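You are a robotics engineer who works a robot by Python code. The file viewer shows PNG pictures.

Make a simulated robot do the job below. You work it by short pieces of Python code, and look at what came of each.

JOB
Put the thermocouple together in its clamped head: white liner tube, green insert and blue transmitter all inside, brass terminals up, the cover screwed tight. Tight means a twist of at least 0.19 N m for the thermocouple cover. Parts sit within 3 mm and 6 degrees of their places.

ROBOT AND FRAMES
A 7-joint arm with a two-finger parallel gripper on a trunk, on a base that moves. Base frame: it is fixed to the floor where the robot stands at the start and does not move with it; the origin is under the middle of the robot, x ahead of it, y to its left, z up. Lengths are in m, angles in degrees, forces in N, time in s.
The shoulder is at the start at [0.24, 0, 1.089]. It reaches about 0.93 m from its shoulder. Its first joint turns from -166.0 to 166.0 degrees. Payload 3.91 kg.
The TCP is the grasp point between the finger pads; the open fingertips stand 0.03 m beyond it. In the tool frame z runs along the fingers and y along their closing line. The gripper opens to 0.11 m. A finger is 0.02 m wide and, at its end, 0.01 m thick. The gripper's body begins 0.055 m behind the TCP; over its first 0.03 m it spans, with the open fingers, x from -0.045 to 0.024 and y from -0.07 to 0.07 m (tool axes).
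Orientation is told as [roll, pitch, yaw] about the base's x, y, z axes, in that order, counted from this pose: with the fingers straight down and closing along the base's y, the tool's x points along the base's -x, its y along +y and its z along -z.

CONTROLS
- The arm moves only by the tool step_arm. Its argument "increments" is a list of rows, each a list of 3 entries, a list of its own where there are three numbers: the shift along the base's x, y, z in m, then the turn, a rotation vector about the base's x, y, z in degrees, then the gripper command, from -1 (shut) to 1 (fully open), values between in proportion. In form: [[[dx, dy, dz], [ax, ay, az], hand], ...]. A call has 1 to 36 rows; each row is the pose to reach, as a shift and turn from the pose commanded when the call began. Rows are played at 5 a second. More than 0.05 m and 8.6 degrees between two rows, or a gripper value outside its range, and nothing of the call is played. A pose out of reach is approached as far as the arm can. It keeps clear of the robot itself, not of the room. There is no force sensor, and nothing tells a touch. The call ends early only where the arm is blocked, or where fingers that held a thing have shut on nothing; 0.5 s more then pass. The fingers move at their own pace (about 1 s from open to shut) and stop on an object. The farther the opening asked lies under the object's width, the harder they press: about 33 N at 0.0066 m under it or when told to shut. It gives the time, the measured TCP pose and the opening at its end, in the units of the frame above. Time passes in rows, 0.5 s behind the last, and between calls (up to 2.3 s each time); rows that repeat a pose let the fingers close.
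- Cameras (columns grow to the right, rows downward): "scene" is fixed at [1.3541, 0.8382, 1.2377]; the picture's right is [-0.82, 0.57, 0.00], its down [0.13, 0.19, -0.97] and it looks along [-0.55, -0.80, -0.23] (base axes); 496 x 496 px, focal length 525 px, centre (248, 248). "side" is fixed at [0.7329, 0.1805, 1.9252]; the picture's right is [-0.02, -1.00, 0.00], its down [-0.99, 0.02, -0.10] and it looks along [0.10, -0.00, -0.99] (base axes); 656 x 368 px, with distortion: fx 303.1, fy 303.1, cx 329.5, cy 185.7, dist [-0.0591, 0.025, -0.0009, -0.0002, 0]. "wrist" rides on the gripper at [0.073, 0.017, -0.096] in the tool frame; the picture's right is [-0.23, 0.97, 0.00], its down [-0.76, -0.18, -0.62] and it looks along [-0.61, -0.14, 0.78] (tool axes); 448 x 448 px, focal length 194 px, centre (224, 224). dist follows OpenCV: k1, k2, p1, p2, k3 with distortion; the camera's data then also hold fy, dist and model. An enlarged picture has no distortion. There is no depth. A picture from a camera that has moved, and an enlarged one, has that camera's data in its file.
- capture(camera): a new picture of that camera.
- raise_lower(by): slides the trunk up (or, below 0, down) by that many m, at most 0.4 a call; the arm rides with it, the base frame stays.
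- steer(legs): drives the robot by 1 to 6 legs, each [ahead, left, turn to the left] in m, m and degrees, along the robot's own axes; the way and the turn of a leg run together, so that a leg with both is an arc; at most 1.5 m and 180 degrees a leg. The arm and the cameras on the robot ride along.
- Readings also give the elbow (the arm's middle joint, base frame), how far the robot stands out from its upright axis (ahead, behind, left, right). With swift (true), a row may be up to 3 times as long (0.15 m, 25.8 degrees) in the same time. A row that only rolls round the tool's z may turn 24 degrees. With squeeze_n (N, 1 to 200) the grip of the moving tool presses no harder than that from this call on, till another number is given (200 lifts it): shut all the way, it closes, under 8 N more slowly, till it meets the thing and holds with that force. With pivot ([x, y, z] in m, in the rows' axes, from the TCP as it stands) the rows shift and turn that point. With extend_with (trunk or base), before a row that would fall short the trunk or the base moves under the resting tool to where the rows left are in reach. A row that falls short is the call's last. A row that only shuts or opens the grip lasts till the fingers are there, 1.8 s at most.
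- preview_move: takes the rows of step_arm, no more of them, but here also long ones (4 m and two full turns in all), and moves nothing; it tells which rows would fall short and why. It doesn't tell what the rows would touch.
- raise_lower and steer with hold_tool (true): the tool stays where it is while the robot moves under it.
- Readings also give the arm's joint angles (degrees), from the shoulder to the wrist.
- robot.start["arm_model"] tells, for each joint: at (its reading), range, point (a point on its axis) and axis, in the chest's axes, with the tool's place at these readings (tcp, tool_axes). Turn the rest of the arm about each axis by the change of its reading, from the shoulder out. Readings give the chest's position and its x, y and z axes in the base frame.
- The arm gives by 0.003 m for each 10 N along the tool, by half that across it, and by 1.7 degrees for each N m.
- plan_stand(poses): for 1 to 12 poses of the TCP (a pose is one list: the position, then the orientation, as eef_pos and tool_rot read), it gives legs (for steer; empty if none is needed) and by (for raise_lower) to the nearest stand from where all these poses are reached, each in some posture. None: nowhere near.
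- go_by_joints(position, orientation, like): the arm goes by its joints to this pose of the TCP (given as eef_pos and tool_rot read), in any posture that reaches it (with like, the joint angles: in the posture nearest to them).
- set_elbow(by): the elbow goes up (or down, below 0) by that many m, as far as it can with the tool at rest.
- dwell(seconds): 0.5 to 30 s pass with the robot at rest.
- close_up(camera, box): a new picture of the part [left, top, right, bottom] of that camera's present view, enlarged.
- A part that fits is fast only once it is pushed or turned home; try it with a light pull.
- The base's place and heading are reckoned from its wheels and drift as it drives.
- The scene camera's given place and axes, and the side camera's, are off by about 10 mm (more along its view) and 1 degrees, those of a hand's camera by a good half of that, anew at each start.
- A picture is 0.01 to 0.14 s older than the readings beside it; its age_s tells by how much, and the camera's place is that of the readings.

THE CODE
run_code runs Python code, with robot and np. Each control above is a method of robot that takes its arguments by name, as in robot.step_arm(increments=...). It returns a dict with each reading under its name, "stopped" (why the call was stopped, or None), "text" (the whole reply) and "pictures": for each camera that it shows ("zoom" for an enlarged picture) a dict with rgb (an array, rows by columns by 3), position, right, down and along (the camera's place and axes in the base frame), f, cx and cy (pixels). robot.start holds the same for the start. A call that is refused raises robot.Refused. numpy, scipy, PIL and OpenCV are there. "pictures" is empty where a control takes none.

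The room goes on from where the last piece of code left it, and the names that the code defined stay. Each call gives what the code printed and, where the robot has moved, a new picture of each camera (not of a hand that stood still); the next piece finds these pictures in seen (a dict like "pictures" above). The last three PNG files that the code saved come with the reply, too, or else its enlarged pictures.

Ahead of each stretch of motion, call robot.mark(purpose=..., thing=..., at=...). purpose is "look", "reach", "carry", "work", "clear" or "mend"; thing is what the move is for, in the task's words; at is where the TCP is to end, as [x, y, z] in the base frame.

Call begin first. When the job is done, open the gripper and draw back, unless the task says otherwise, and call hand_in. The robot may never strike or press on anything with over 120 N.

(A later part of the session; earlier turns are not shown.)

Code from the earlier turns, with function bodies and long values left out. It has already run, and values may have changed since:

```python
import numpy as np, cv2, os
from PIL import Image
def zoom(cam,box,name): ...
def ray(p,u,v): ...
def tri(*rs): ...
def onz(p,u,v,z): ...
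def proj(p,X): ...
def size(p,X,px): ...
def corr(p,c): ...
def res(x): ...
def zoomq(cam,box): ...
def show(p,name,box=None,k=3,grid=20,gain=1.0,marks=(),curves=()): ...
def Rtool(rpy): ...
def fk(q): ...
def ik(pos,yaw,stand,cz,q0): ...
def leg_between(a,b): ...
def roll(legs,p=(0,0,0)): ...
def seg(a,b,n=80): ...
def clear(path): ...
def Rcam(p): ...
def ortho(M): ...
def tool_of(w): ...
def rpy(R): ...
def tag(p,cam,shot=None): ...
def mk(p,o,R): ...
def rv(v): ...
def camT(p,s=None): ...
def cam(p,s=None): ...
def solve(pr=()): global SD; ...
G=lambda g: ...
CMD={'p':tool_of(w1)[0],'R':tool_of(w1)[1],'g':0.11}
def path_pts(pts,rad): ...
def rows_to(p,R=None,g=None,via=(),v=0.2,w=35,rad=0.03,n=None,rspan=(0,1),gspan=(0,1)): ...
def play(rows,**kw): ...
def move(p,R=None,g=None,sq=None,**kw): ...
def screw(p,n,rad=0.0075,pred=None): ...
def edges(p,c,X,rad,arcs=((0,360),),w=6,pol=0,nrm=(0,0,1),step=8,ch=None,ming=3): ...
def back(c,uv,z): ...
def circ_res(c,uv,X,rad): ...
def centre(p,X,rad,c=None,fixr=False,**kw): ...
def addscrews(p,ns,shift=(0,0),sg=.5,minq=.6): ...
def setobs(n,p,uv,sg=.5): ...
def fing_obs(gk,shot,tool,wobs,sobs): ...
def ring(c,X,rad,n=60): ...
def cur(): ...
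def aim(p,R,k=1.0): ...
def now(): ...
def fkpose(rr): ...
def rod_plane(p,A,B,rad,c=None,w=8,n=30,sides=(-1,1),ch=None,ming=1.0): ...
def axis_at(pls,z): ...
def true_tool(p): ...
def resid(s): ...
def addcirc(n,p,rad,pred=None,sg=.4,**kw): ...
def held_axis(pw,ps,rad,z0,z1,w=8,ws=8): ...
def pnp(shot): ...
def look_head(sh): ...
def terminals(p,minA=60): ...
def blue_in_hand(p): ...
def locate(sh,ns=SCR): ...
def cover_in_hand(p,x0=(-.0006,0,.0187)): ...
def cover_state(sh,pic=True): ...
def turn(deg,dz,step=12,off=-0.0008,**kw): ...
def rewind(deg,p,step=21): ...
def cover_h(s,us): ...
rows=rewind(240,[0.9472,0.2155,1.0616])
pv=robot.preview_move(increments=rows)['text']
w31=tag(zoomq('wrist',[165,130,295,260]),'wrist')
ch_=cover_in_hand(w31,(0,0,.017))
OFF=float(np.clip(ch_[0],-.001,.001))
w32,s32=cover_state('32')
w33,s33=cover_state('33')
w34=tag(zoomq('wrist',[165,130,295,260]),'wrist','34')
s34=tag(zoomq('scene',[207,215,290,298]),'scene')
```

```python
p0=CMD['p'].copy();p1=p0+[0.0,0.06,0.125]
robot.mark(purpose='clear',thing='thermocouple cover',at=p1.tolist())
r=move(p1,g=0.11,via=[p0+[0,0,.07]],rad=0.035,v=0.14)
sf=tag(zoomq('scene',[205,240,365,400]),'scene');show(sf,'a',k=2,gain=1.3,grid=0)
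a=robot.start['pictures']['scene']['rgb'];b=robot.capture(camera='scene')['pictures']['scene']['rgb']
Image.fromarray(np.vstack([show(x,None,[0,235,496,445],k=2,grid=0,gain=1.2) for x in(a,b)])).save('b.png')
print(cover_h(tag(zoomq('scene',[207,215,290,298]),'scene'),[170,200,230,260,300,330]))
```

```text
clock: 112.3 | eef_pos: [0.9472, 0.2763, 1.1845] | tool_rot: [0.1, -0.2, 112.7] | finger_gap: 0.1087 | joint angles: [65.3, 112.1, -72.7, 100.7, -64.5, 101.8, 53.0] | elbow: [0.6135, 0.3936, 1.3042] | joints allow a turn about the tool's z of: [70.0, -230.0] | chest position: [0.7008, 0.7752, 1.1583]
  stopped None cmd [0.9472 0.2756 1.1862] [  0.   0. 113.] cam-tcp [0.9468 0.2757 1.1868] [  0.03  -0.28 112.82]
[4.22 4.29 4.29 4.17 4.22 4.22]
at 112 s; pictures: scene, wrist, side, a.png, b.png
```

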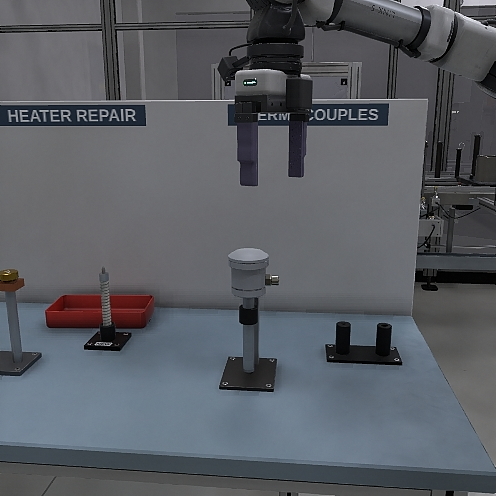

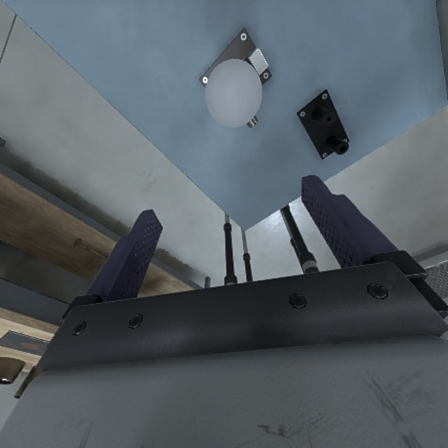

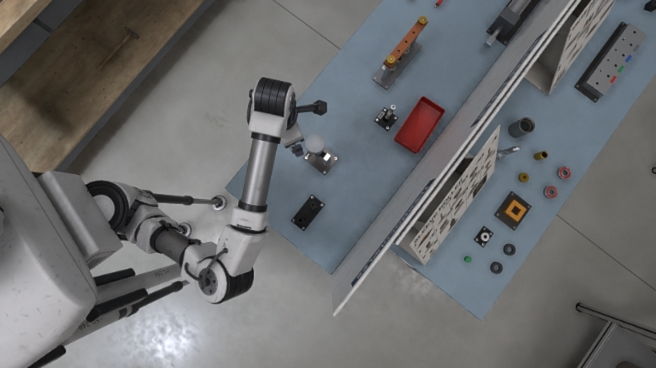

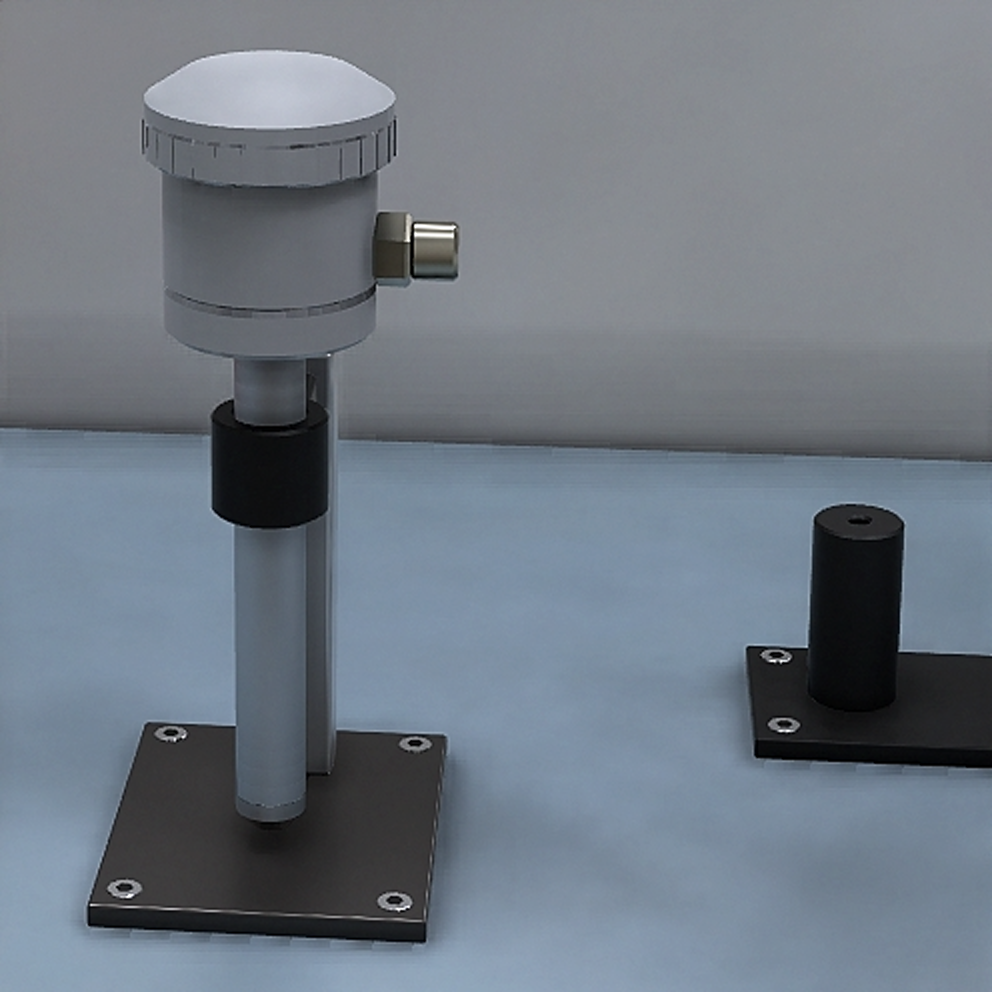

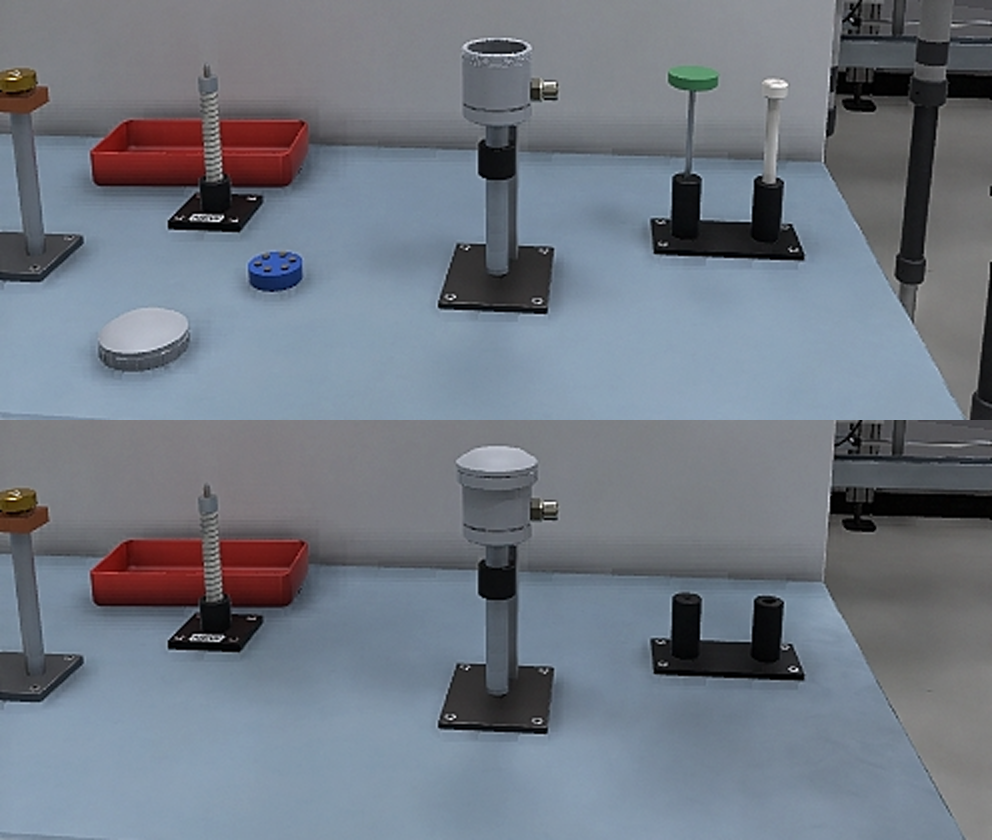

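Request:
hand_in()

```text
Handed in.
```

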